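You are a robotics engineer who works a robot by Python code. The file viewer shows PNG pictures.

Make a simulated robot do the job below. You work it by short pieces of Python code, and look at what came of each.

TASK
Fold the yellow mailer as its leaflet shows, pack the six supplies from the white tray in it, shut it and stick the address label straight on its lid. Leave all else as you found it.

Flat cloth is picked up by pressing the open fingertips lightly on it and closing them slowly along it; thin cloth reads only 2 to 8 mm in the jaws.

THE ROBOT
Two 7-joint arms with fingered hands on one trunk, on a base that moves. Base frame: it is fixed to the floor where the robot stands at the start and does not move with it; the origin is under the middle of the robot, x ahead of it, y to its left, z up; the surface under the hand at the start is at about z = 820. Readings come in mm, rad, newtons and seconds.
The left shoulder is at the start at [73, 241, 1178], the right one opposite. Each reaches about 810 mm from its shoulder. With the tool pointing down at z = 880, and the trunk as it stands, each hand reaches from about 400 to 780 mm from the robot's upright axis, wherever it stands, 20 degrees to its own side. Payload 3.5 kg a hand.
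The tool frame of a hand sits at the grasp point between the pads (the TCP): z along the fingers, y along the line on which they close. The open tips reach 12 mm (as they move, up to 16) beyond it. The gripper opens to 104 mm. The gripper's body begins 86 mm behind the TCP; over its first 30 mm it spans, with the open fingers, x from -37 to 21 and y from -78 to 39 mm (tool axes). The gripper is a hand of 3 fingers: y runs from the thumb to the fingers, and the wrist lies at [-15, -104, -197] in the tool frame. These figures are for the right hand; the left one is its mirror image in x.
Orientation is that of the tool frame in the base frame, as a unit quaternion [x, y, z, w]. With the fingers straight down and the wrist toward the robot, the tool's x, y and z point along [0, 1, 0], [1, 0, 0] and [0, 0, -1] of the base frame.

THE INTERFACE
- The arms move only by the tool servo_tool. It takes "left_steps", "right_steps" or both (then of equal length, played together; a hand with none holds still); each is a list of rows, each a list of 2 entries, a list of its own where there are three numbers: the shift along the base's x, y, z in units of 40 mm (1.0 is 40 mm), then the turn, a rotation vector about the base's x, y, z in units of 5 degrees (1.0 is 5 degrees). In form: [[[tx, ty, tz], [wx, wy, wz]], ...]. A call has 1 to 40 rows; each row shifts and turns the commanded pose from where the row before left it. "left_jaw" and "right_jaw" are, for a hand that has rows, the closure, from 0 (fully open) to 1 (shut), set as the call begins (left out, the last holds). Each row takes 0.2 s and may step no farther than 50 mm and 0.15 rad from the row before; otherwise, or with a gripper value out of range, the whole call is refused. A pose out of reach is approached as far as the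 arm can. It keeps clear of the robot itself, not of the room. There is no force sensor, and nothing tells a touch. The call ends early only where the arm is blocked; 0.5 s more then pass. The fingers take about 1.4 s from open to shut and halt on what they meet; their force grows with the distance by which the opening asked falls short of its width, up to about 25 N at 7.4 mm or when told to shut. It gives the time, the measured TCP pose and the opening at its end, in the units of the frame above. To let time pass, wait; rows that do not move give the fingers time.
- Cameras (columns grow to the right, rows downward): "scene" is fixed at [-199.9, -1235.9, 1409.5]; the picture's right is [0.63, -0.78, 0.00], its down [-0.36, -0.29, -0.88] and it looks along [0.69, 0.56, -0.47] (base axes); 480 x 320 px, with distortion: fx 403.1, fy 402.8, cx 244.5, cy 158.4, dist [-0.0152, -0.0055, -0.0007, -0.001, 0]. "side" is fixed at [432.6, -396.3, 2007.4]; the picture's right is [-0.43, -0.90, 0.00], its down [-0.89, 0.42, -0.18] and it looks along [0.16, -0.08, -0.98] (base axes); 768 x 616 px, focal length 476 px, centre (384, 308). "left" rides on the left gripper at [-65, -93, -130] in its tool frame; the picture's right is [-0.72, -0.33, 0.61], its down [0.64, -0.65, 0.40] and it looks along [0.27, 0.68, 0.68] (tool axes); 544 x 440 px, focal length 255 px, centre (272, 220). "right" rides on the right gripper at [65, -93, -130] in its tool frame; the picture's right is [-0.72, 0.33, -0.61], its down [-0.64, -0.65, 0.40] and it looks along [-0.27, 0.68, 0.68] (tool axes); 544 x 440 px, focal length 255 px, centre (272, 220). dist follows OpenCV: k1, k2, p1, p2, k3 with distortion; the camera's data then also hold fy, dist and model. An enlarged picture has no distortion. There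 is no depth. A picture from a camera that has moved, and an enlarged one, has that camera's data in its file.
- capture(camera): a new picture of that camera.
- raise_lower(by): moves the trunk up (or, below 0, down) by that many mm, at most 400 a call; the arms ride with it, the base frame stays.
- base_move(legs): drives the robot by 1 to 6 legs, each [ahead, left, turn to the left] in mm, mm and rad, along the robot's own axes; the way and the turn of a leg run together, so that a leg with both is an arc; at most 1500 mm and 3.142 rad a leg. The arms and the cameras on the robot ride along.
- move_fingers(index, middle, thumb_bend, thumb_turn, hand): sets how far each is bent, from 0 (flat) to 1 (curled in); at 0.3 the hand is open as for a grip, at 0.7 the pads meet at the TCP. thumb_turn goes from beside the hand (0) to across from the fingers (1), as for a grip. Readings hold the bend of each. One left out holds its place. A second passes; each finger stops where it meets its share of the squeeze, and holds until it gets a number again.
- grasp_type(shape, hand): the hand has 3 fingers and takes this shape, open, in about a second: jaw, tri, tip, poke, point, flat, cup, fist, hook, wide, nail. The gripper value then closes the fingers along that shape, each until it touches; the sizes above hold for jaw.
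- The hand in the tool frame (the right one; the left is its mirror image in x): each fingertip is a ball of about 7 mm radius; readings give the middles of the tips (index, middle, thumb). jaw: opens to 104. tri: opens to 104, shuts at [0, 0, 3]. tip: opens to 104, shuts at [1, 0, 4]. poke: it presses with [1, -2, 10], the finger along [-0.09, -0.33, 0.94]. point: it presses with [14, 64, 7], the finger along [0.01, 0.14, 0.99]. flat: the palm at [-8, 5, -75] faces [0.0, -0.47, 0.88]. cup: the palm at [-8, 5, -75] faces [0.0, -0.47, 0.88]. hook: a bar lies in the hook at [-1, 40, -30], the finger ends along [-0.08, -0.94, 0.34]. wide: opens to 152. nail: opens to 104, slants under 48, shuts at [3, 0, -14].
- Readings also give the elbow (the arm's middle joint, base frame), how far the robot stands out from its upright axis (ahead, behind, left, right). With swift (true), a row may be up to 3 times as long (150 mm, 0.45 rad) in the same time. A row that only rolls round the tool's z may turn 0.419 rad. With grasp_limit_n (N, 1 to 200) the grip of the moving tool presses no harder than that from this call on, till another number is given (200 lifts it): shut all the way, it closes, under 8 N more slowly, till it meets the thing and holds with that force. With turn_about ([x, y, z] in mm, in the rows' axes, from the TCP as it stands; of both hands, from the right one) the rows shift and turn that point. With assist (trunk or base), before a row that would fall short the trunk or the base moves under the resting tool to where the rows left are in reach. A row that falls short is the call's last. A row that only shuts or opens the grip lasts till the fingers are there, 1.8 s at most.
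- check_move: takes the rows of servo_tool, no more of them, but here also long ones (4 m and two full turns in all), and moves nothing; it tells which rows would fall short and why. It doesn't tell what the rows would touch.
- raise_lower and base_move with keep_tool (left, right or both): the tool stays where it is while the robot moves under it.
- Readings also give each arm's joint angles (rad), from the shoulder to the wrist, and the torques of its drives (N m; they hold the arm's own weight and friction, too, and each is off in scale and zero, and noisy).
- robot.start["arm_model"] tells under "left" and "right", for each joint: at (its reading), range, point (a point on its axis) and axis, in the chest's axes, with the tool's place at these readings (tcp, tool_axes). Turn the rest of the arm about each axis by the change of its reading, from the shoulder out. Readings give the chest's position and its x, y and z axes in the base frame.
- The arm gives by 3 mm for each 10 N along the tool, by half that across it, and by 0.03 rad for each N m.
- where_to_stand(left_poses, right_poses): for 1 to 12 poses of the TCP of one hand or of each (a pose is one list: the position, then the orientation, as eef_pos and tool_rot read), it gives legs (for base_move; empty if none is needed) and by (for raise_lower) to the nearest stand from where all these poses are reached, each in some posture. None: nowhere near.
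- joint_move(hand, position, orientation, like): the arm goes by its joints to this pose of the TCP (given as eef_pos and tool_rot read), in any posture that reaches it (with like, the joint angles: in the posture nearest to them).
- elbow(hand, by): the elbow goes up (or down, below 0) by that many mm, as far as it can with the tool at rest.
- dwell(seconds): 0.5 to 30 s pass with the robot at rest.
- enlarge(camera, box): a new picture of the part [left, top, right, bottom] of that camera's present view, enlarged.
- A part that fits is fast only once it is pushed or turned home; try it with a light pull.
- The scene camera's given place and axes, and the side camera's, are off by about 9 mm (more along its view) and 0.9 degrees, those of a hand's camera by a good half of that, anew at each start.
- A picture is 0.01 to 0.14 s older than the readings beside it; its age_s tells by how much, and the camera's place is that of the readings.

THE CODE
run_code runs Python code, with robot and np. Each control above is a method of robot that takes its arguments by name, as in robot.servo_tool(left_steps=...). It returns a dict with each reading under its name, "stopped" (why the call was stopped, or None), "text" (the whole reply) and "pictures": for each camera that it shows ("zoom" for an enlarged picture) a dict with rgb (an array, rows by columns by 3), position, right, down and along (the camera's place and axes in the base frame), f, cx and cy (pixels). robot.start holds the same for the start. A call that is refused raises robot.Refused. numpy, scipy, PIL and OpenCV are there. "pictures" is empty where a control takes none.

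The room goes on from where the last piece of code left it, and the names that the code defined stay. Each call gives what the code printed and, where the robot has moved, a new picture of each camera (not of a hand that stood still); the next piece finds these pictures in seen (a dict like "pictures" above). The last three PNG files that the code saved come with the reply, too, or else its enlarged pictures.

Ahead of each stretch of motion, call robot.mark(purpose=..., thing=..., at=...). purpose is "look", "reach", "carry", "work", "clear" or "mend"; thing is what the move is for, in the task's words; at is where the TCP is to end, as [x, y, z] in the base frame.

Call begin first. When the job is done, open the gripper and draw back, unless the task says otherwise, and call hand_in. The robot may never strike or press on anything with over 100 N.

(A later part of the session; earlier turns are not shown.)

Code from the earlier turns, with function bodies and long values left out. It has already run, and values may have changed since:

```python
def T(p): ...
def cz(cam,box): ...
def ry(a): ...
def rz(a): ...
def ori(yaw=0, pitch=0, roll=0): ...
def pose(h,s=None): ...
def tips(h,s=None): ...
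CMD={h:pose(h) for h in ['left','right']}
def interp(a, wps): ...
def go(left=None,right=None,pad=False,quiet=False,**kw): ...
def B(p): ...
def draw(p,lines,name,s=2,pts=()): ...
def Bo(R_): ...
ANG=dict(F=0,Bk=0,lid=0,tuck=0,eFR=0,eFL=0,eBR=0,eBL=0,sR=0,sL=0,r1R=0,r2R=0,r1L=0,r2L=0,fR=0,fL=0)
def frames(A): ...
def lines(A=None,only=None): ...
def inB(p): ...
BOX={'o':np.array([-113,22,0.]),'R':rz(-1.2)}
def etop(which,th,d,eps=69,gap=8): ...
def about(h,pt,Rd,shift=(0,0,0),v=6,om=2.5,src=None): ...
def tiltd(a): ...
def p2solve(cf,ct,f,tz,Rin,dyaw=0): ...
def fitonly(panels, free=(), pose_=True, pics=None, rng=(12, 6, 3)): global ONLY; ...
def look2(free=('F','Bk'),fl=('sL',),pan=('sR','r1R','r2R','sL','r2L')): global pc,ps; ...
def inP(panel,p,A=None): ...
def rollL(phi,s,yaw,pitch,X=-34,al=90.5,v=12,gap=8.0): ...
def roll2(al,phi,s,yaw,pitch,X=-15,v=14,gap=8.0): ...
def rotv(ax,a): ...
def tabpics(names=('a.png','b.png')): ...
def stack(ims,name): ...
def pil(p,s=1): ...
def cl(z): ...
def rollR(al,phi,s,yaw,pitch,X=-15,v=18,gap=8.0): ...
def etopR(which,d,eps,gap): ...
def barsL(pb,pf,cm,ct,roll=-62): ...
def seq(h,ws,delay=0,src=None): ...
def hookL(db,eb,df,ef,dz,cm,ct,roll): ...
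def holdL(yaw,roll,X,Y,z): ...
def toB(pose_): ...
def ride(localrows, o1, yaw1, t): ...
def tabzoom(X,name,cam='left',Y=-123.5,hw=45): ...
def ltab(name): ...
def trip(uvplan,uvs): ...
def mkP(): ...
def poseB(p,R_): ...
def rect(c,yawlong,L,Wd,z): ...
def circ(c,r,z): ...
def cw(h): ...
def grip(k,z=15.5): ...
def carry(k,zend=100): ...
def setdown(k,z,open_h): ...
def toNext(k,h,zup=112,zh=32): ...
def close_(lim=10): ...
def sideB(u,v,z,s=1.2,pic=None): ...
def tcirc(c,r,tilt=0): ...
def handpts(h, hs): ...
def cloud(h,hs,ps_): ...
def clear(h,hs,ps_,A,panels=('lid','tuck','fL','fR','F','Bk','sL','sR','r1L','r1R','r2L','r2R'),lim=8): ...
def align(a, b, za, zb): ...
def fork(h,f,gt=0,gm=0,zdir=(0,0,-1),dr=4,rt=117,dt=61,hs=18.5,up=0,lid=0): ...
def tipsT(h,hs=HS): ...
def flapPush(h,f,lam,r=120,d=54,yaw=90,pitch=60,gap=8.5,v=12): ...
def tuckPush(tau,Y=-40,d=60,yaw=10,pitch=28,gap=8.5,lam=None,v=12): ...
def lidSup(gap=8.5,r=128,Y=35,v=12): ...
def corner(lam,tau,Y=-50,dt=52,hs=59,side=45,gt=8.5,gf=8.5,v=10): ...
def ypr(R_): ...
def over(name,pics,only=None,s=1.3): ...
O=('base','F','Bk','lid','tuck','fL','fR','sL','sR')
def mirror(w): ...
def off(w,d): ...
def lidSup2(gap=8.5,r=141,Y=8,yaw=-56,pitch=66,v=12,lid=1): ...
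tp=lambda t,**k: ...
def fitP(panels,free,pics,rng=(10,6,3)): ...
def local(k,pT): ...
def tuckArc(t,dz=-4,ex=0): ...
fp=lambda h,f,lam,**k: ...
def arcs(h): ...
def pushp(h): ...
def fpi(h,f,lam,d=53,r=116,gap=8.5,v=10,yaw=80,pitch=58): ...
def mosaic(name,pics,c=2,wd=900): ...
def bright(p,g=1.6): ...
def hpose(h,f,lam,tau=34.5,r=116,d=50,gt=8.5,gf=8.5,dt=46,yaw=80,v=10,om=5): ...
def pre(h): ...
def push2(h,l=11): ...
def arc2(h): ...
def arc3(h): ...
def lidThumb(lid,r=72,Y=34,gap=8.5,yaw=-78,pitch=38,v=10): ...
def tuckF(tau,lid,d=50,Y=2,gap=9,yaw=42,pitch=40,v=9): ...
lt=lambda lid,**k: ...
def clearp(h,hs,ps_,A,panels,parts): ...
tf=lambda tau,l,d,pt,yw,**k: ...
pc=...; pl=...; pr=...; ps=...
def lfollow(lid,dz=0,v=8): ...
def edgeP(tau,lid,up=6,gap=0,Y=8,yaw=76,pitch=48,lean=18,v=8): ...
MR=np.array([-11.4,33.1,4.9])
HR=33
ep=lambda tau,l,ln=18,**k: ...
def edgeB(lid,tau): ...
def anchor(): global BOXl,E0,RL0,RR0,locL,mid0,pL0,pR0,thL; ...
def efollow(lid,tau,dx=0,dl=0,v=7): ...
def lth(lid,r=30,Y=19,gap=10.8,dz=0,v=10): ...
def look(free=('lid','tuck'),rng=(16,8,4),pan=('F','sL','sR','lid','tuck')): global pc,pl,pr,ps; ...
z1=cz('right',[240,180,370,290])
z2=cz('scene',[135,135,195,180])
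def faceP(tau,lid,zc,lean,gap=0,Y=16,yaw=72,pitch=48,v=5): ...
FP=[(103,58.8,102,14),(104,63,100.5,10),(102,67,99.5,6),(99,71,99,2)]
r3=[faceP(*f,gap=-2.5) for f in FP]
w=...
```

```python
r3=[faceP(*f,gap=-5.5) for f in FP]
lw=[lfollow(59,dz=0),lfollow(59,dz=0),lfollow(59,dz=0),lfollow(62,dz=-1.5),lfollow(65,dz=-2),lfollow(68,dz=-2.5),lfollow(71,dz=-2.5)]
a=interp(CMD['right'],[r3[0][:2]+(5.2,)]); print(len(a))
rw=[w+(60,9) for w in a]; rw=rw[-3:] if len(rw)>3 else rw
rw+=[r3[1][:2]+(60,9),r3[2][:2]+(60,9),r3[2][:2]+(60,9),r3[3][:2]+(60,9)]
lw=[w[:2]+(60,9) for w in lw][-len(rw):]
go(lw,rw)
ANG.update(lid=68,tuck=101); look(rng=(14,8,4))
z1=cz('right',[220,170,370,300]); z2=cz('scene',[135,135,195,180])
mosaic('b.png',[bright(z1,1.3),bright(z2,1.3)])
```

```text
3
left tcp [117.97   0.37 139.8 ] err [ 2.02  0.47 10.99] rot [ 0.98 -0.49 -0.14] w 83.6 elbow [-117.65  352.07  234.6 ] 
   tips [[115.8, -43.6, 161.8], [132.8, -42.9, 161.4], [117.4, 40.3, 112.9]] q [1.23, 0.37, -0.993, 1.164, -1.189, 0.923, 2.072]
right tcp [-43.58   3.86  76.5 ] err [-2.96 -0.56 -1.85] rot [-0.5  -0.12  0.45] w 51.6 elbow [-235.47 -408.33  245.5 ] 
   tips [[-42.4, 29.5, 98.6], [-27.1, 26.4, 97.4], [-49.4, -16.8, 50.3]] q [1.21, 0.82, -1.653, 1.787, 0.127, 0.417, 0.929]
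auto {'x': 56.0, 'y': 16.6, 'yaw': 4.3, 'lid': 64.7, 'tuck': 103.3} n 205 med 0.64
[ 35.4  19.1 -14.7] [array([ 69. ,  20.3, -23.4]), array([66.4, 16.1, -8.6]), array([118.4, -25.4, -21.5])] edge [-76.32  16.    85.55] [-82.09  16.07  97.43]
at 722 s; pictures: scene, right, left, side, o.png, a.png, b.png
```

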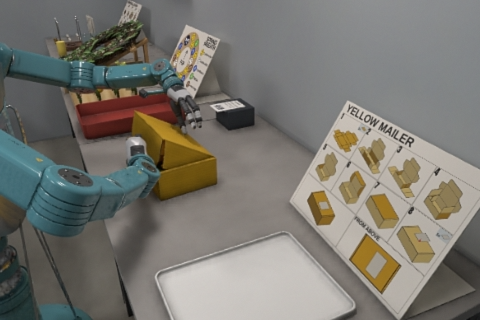

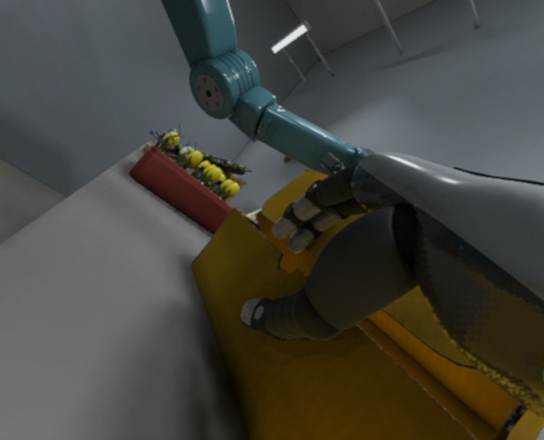

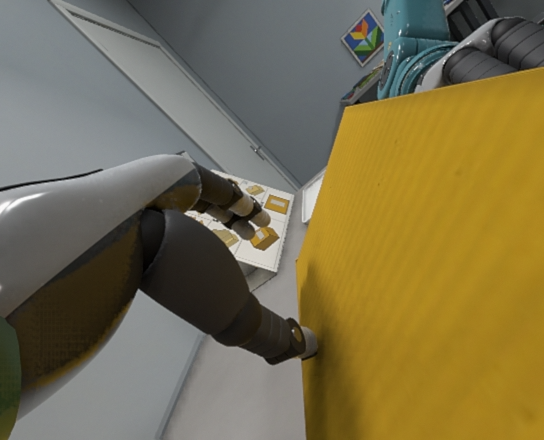

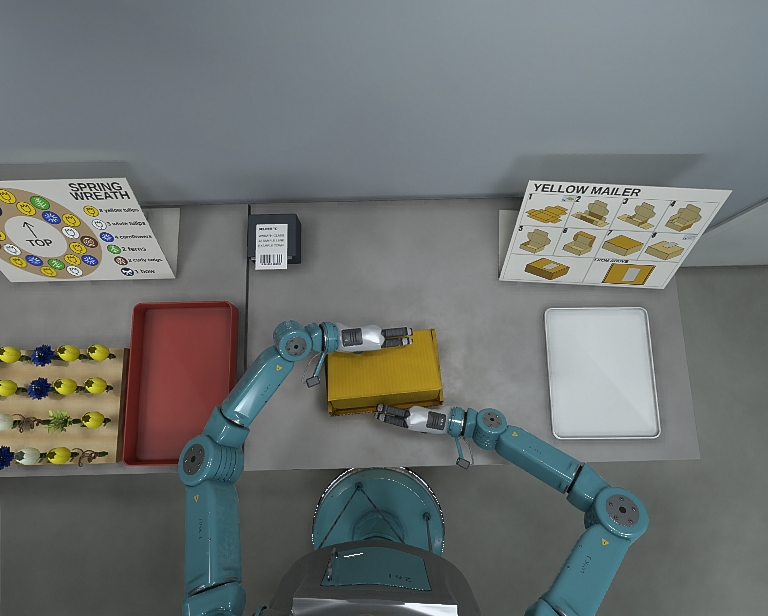

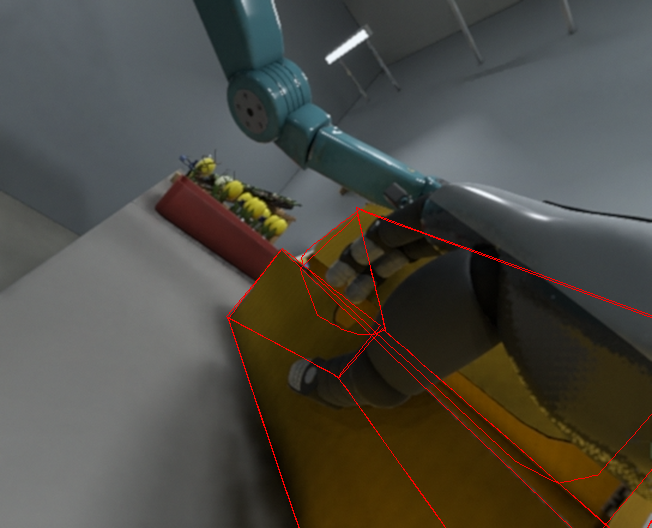

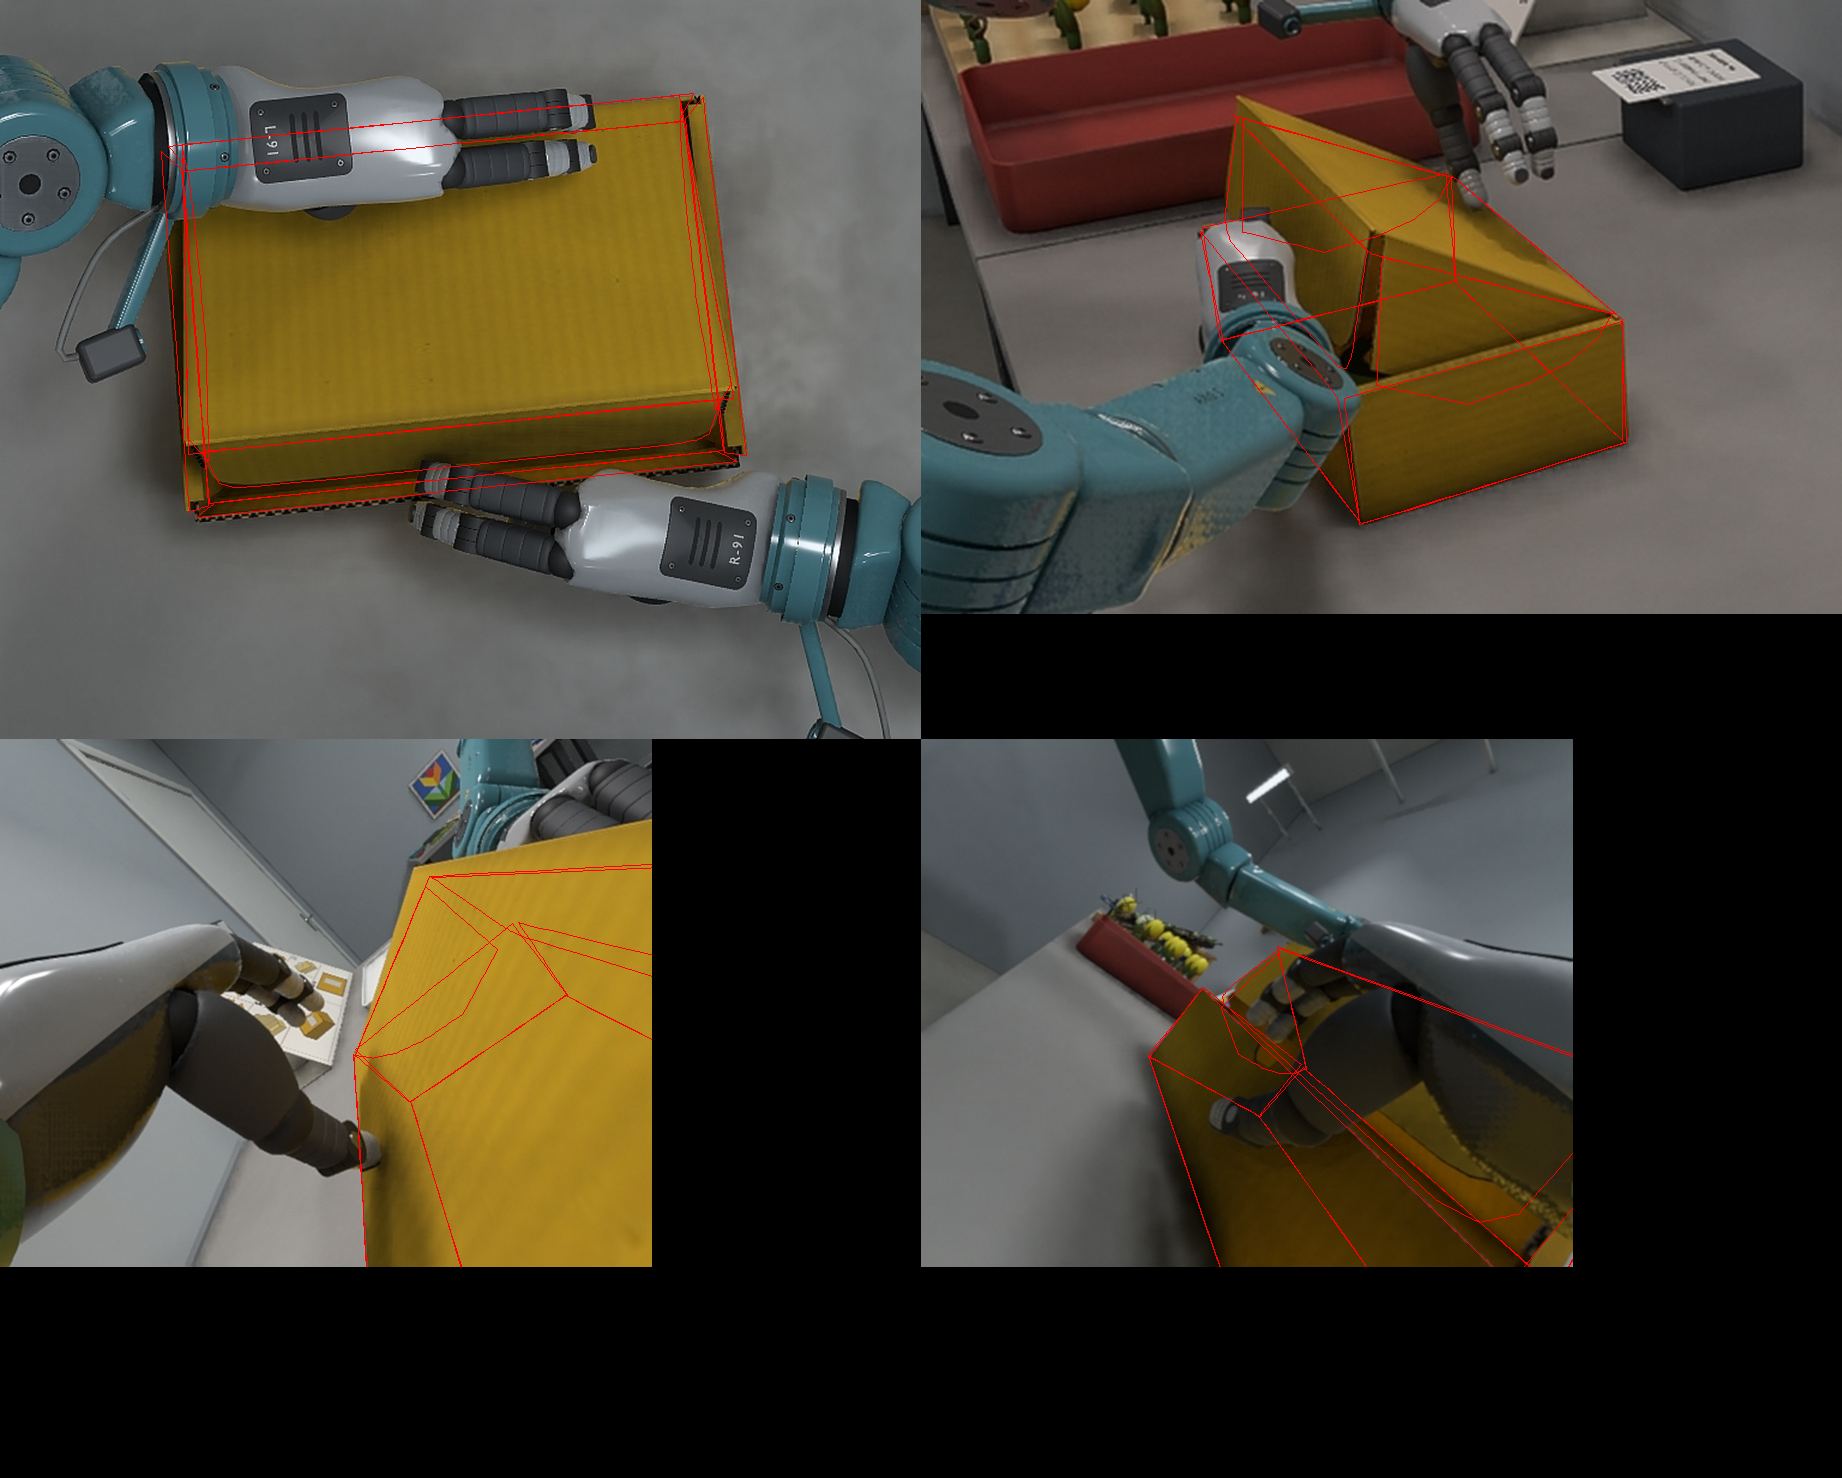

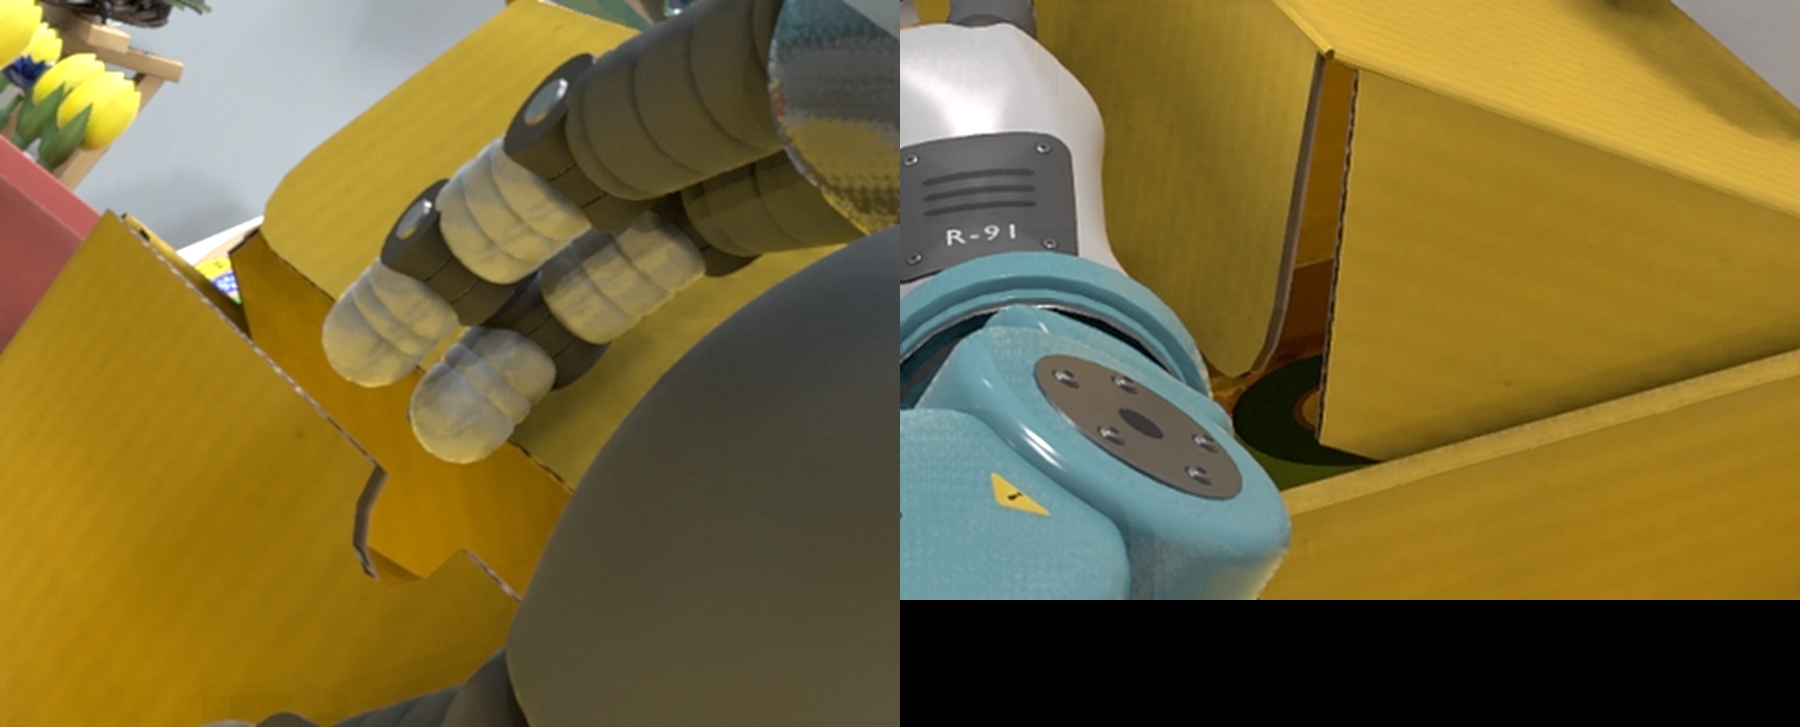

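```python
ANG.update(lid=60,tuck=102); fitonly(('F','sL','sR','lid','tuck'),('lid','tuck'),pose_=False,pics=[ps,pc,pl,pr],rng=(6,4,3))
print(inB(edgeB(ANG['lid'],ANG['tuck'])))
pt=MR+CMD['right'][1].T@(BOX['R']@[6,0,4])
w=about('right',pt,BOX['R']@ry(17)@BOX['R'].T,shift=(0,0,-1),om=4.5)
print(inB(w[0]+w[1]@MR),clearp('right',HR,off(w,[-5,0,0])[:2],dict(ANG,lid=66,tuck=102),('tuck','F'),('idx','mid','thm','body')))
go([off(CMD['left'][:2],[-1.5,0,-6])+(2,)],[w])
look(rng=(10,6,3))
z1=cz('right',[220,170,370,300]); z2=cz('scene',[135,135,195,180])
mosaic('b.png',[bright(z1,1.3),bright(z2,1.3)])
```

```text
auto {'lid': 59.3, 'tuck': 101.8} n 245 med 0.66
[-77.23  16.   101.62]
[-78.64  16.17  99.93] {'tuck/idx': 16, 'tuck/mid': 0, 'tuck/body': 10, 'F/idx': 18, 'F/mid': 10}
left tcp [118.3    2.06 136.1 ] err [ 3.84  2.27 13.29] rot [ 1.17 -0.66 -0.06] w 82.0 elbow [-115.03  350.41  228.5 ] 
   tips [[116.1, -42.0, 157.9], [133.1, -41.2, 157.6], [114.7, 42.0, 107.9]] q [1.223, 0.368, -0.995, 1.159, -1.189, 0.923, 2.058]
right tcp [-51.76   4.2   84.4 ] err [-5.06  0.23 -1.48] rot [-0.11 -1.09  0.33] w 51.0 elbow [-217.14 -411.39  272.9 ] 
   tips [[-44.5, 30.2, 104.9], [-31.2, 27.7, 99.8], [-64.6, -16.9, 61.2]] q [1.388, 0.803, -1.822, 1.792, 0.183, 0.408, 1.223]
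auto {'x': 54.8, 'y': 16.5, 'yaw': 4.0, 'lid': 64.0, 'tuck': 99.5} n 216 med 0.76
[34.4 21.3 -9.2] [array([ 66.9,  20.6, -21.2]), array([67.5, 17.2, -7.2]), array([115.8, -24.9, -29.2])] edge [-81.1   16.    88.94] [-84.95  17.24  99.78]
at 723 s; pictures: scene, right, left, side, o.png, a.png, b.png
```

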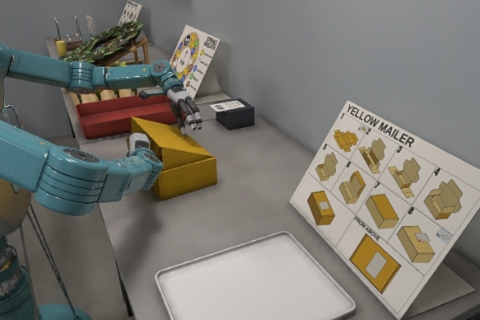

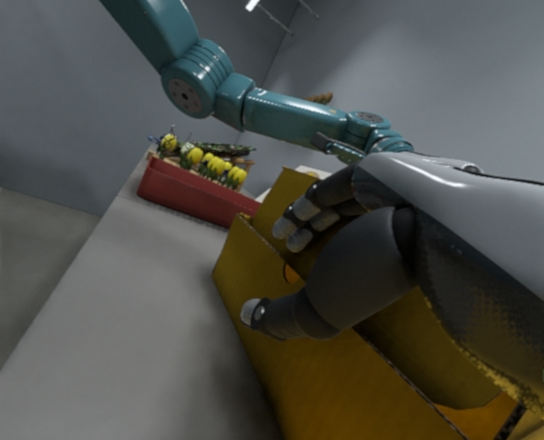

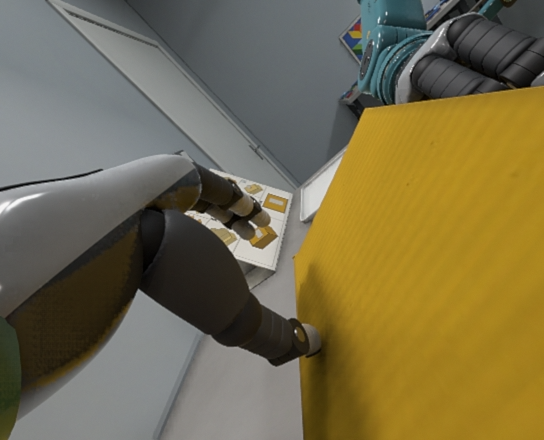

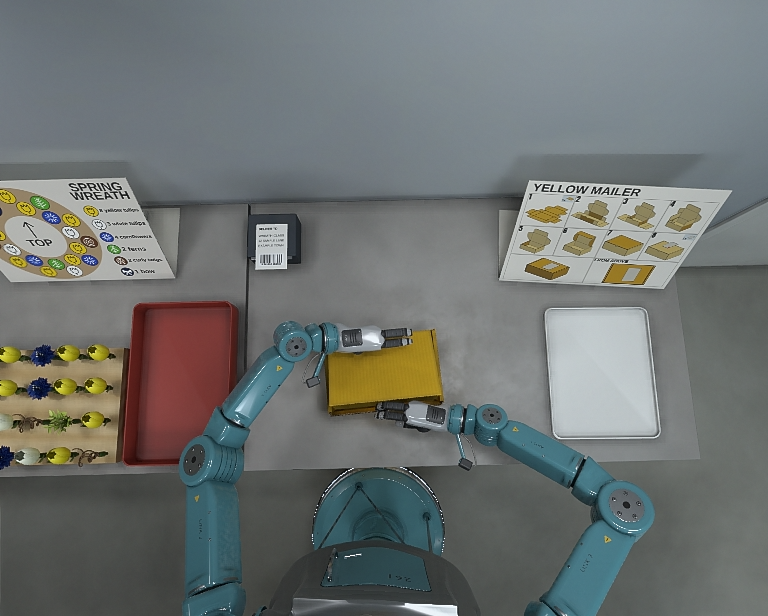

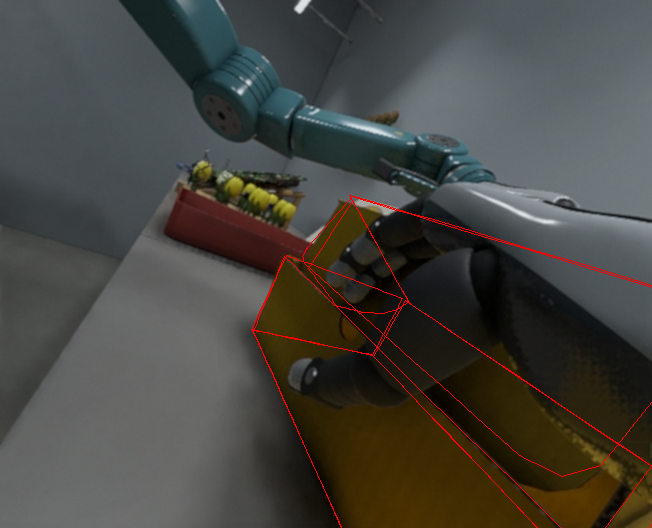

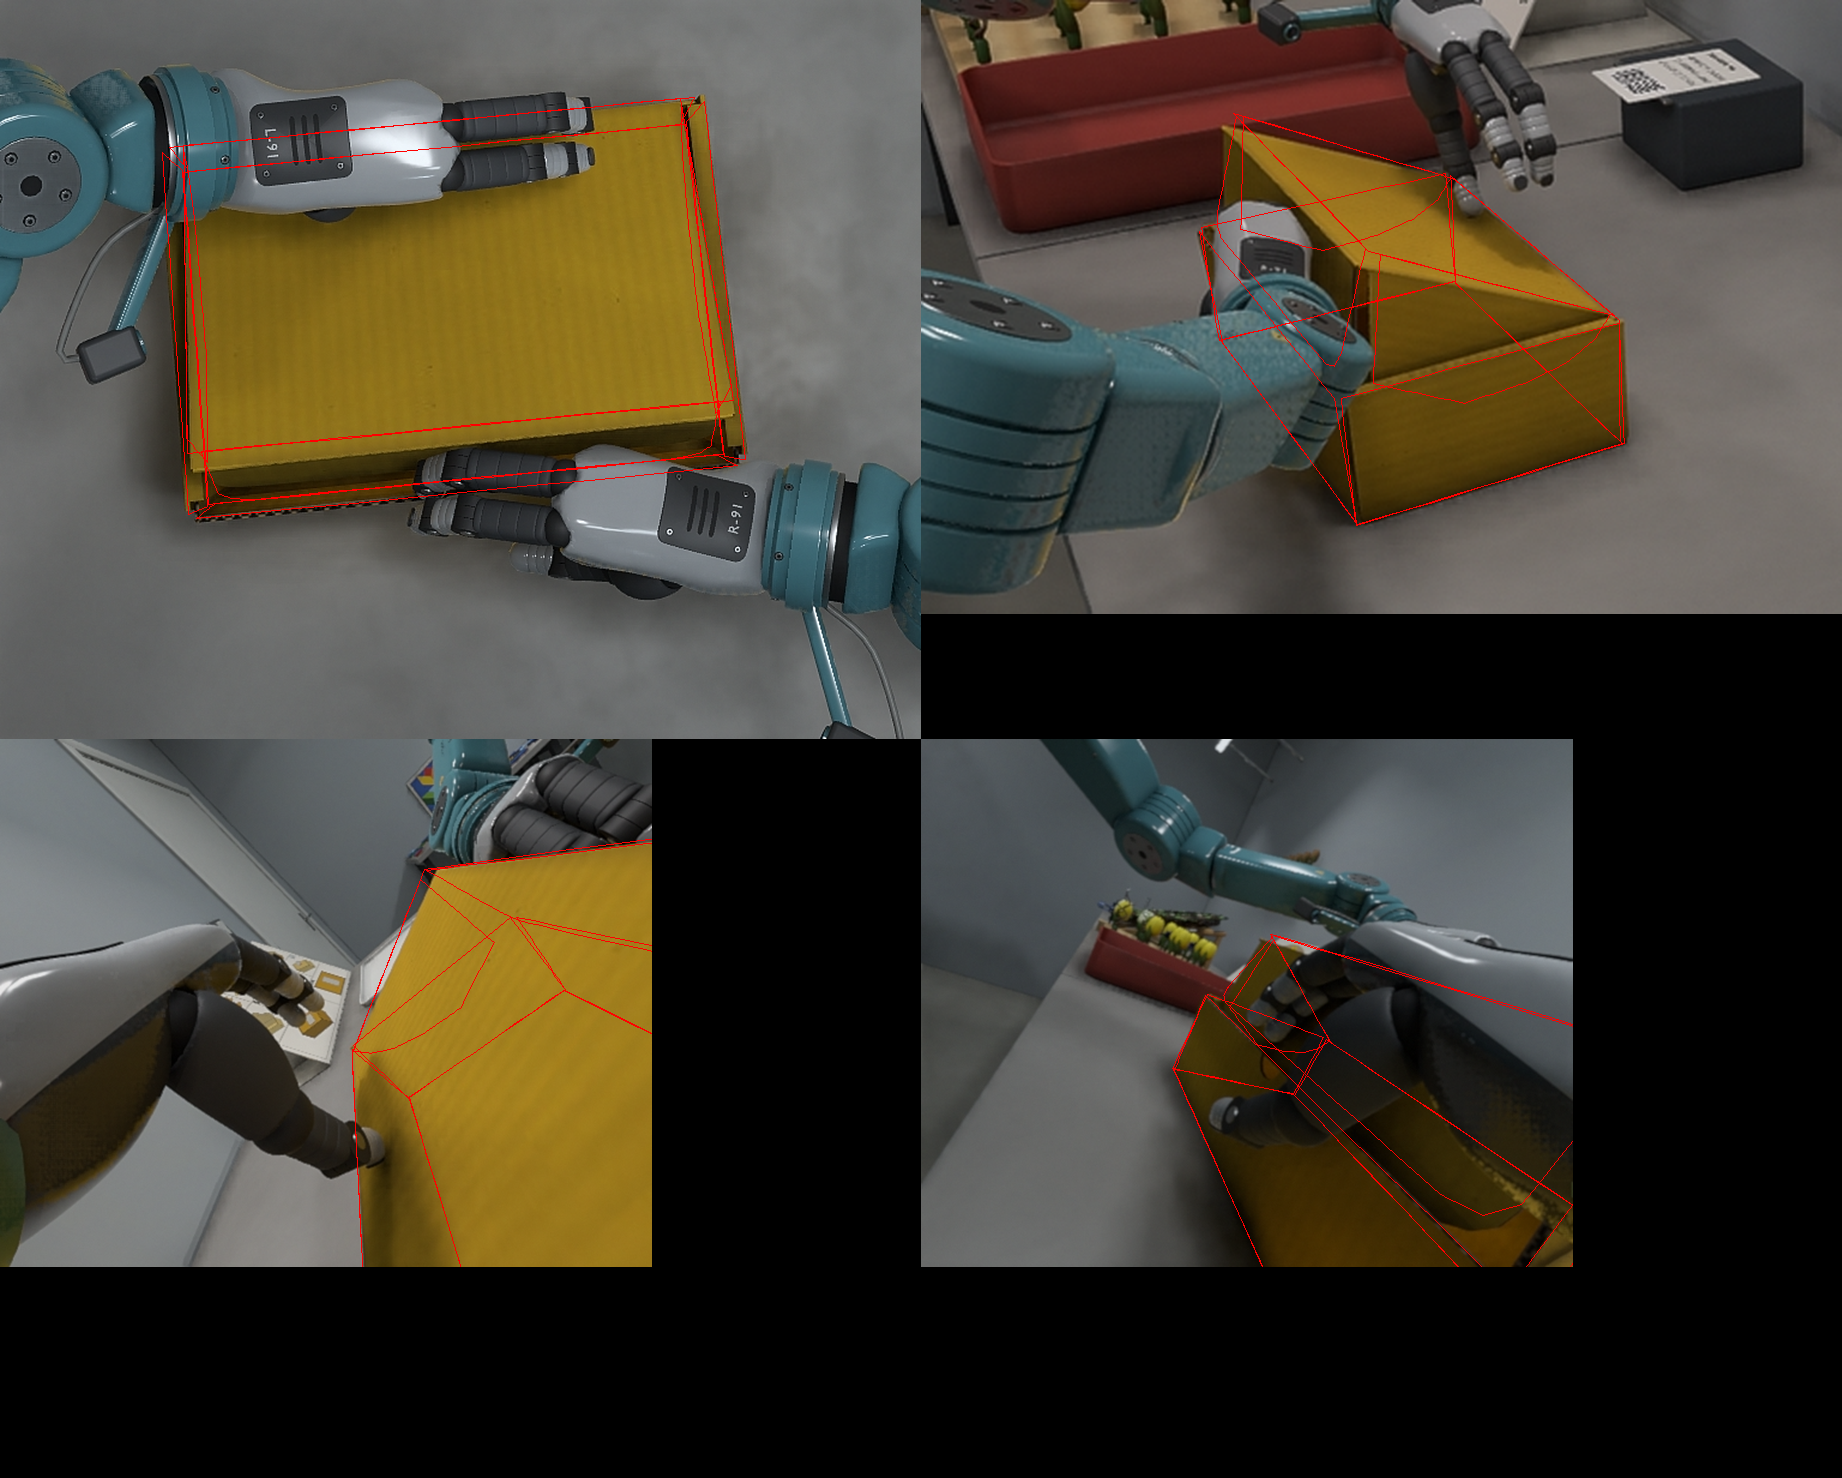

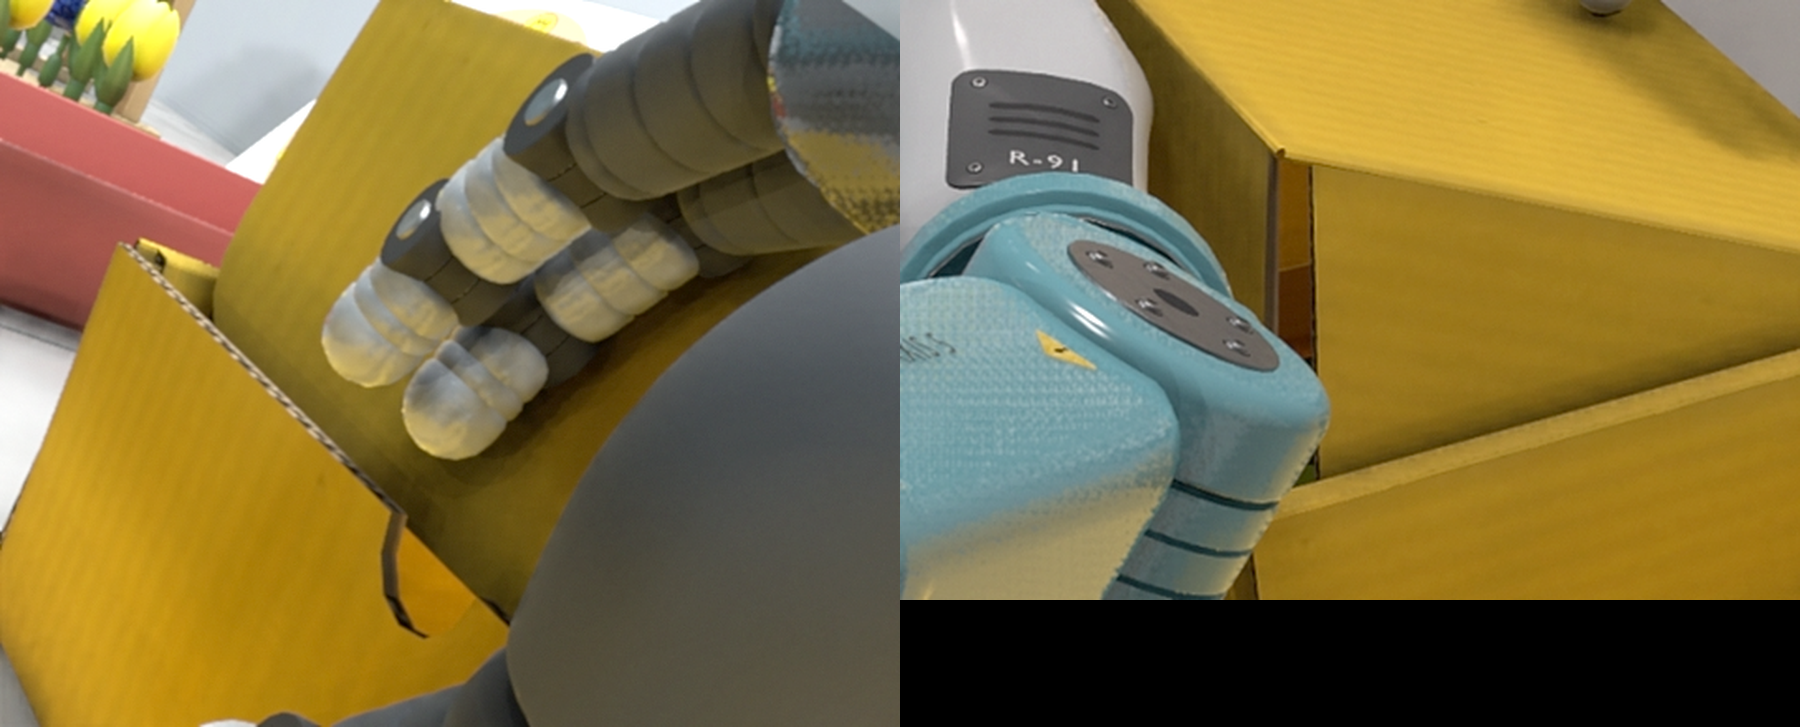

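```python
BOX['o']=np.array([55.3,16.7,0]); BOX['R']=rz(4.3)
ANG.update(lid=67.5,tuck=103); fitonly(('F','sL','sR','lid','tuck'),('lid','tuck','Bk'),pose_=False,pics=[ps,pc,pl,pr],rng=(5,3))
over('a.png',[ps,pc,pl,pr],O,1.2)
draw(z1,lines(ANG,('F','tuck')),'b.png',2)
print(inB(edgeB(ANG['lid'],ANG['tuck'])),inB(T(pr['position'])),(local('lid',tips('left')[2])-[166,0,1.5]).round(1),inB(tips('right')[1]))
print(clearp('right',HR,pose('right'),ANG,('tuck','F'),('idx','mid','thm','body')),clear('right',HR,pose('right'),ANG,lim=10))
```

```text
auto {'lid': 65.5, 'tuck': 99.2, 'Bk': 88.6} n 232 med 0.79
[-83.07  16.    81.69] [-209.45 -133.95  132.39] [ 33.   20.8 -11.1] [-85.4   17.47  99.78]
{'tuck/idx': 12, 'tuck/mid': -4, 'tuck/body': 8, 'F/idx': 16, 'F/mid': 9} ['lid/mid2.3 10', 'tuck/mid1.0 -4', 'F/mid0.0 9']
at 723 s; pictures: o.png, a.png, b.png
```

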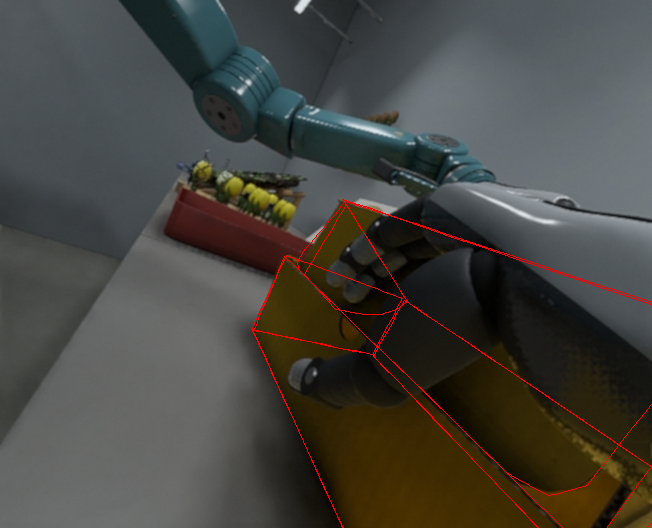

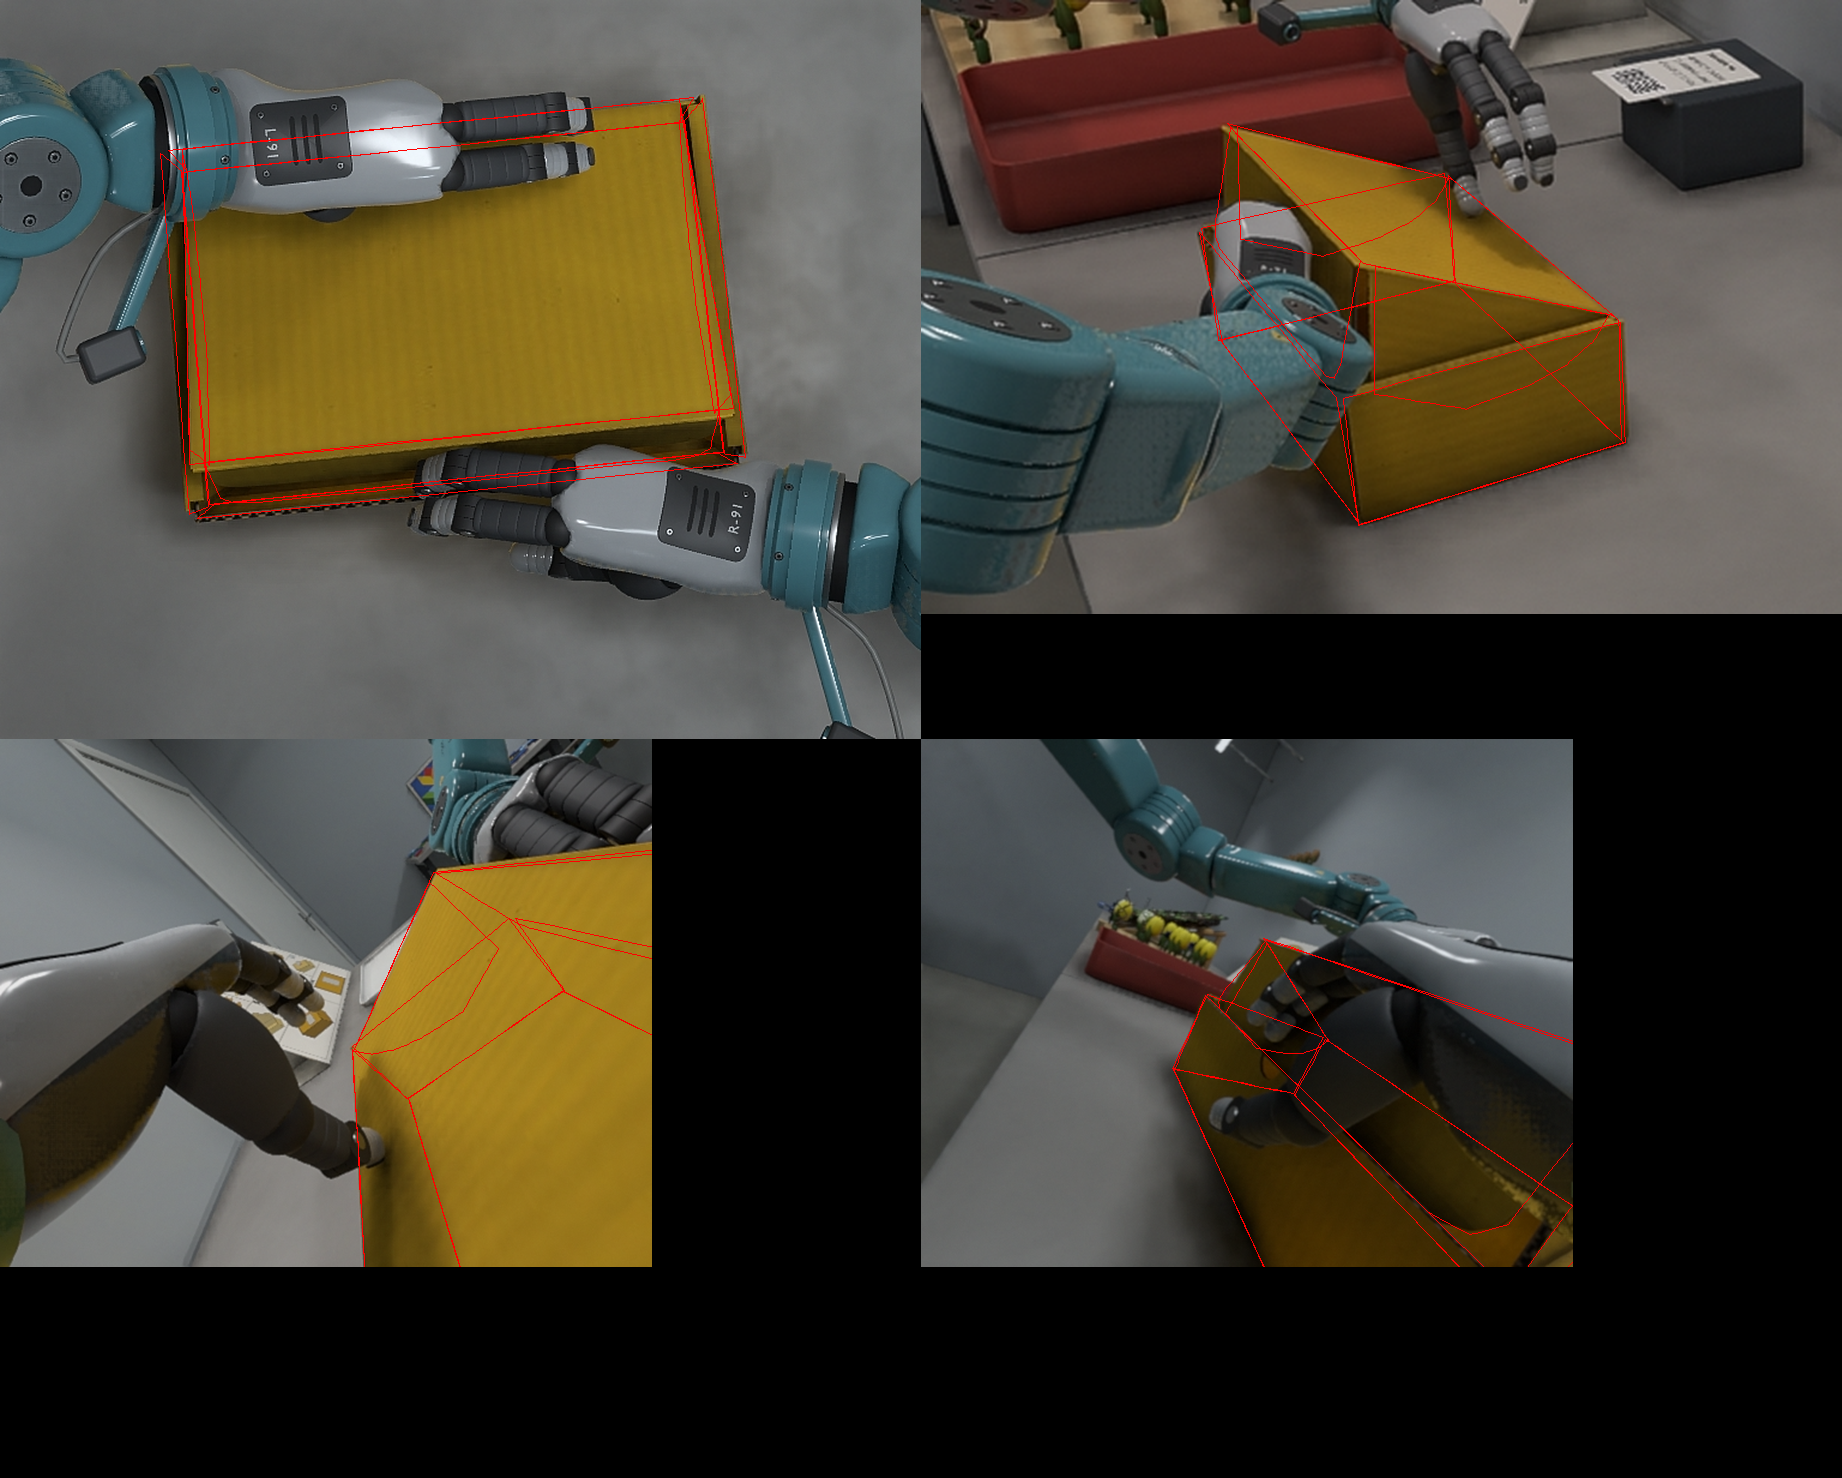

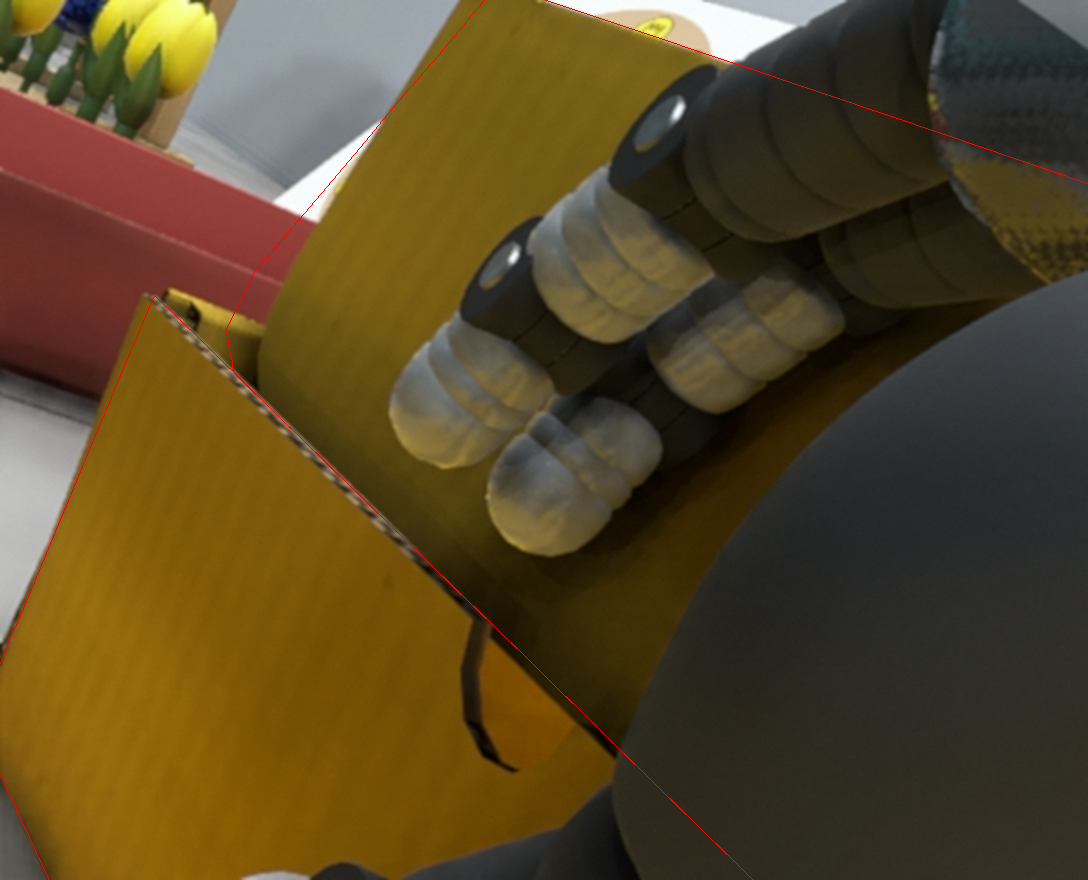

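```python
w=about('right',MR,BOX['R']@ry(-10)@BOX['R'].T,shift=BOX['R']@[0,0,-6.5],v=2.5,om=4)
w2=off(w[:2],[-8,0,0])+(4,); w3=off(w[:2],[-22,0,4])+(7,)
print(inB(w[0]+w[1]@MR),clearp('right',HR,off(w,[-5,0,0])[:2],dict(ANG,lid=69,tuck=102),('tuck','F'),('idx','mid','thm','body')))
sr=seq('right',[w,w2,w3]); sl=seq('left',[off(CMD['left'][:2],[-1,0,-5])+(1.3,)])
go(sl,sr,pad=True)
ANG.update(lid=72,tuck=95); look(rng=(20,10,5,3))
z1=cz('right',[200,150,390,320]); z2=cz('scene',[130,130,210,190])
mosaic('b.png',[bright(z1,1.3),bright(z2,1.3)])
```

```text
[-77.98  15.99  93.43] {'tuck/idx': 16, 'tuck/mid': -1, 'tuck/body': 13, 'F/idx': 10, 'F/mid': 4, 'F/thm': 20}
left tcp [113.41  -0.94 124.3 ] err [-0.06 -0.66  6.49] rot [ 0.45  0.09 -0.22] w 84.1 elbow [-121.87  349.26  222.6 ] 
   tips [[111.4, -44.7, 146.7], [128.4, -44.0, 146.1], [104.2, 40.0, 94.9]] q [1.194, 0.367, -0.993, 1.162, -1.182, 0.911, 2.042]
right tcp [-67.93   2.53  78.8 ] err [-2.1  -0.   -0.51] rot [-0.19 -0.21  0.12] w 51.3 elbow [-244.16 -422.74  253.5 ] 
   tips [[-63.9, 28.2, 100.5], [-48.5, 24.5, 96.9], [-77.0, -18.2, 53.6]] q [1.243, 0.866, -1.705, 1.883, 0.148, 0.36, 1.023]
auto {'x': 51.7, 'y': 16.1, 'yaw': 5.9, 'lid': 75.2, 'tuck': 93.3} n 185 med 0.63
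[33.3 18.4 -2.2] [array([ 37.4,  23.9, -35.3]), array([ 37.6,  18.6, -20. ]), array([ 87.1, -21. , -42.2])] edge [-88.05  16.    54.55] [-98.82  18.58  96.92]
at 726 s; pictures: scene, right, left, side, o.png, a.png, b.png
```

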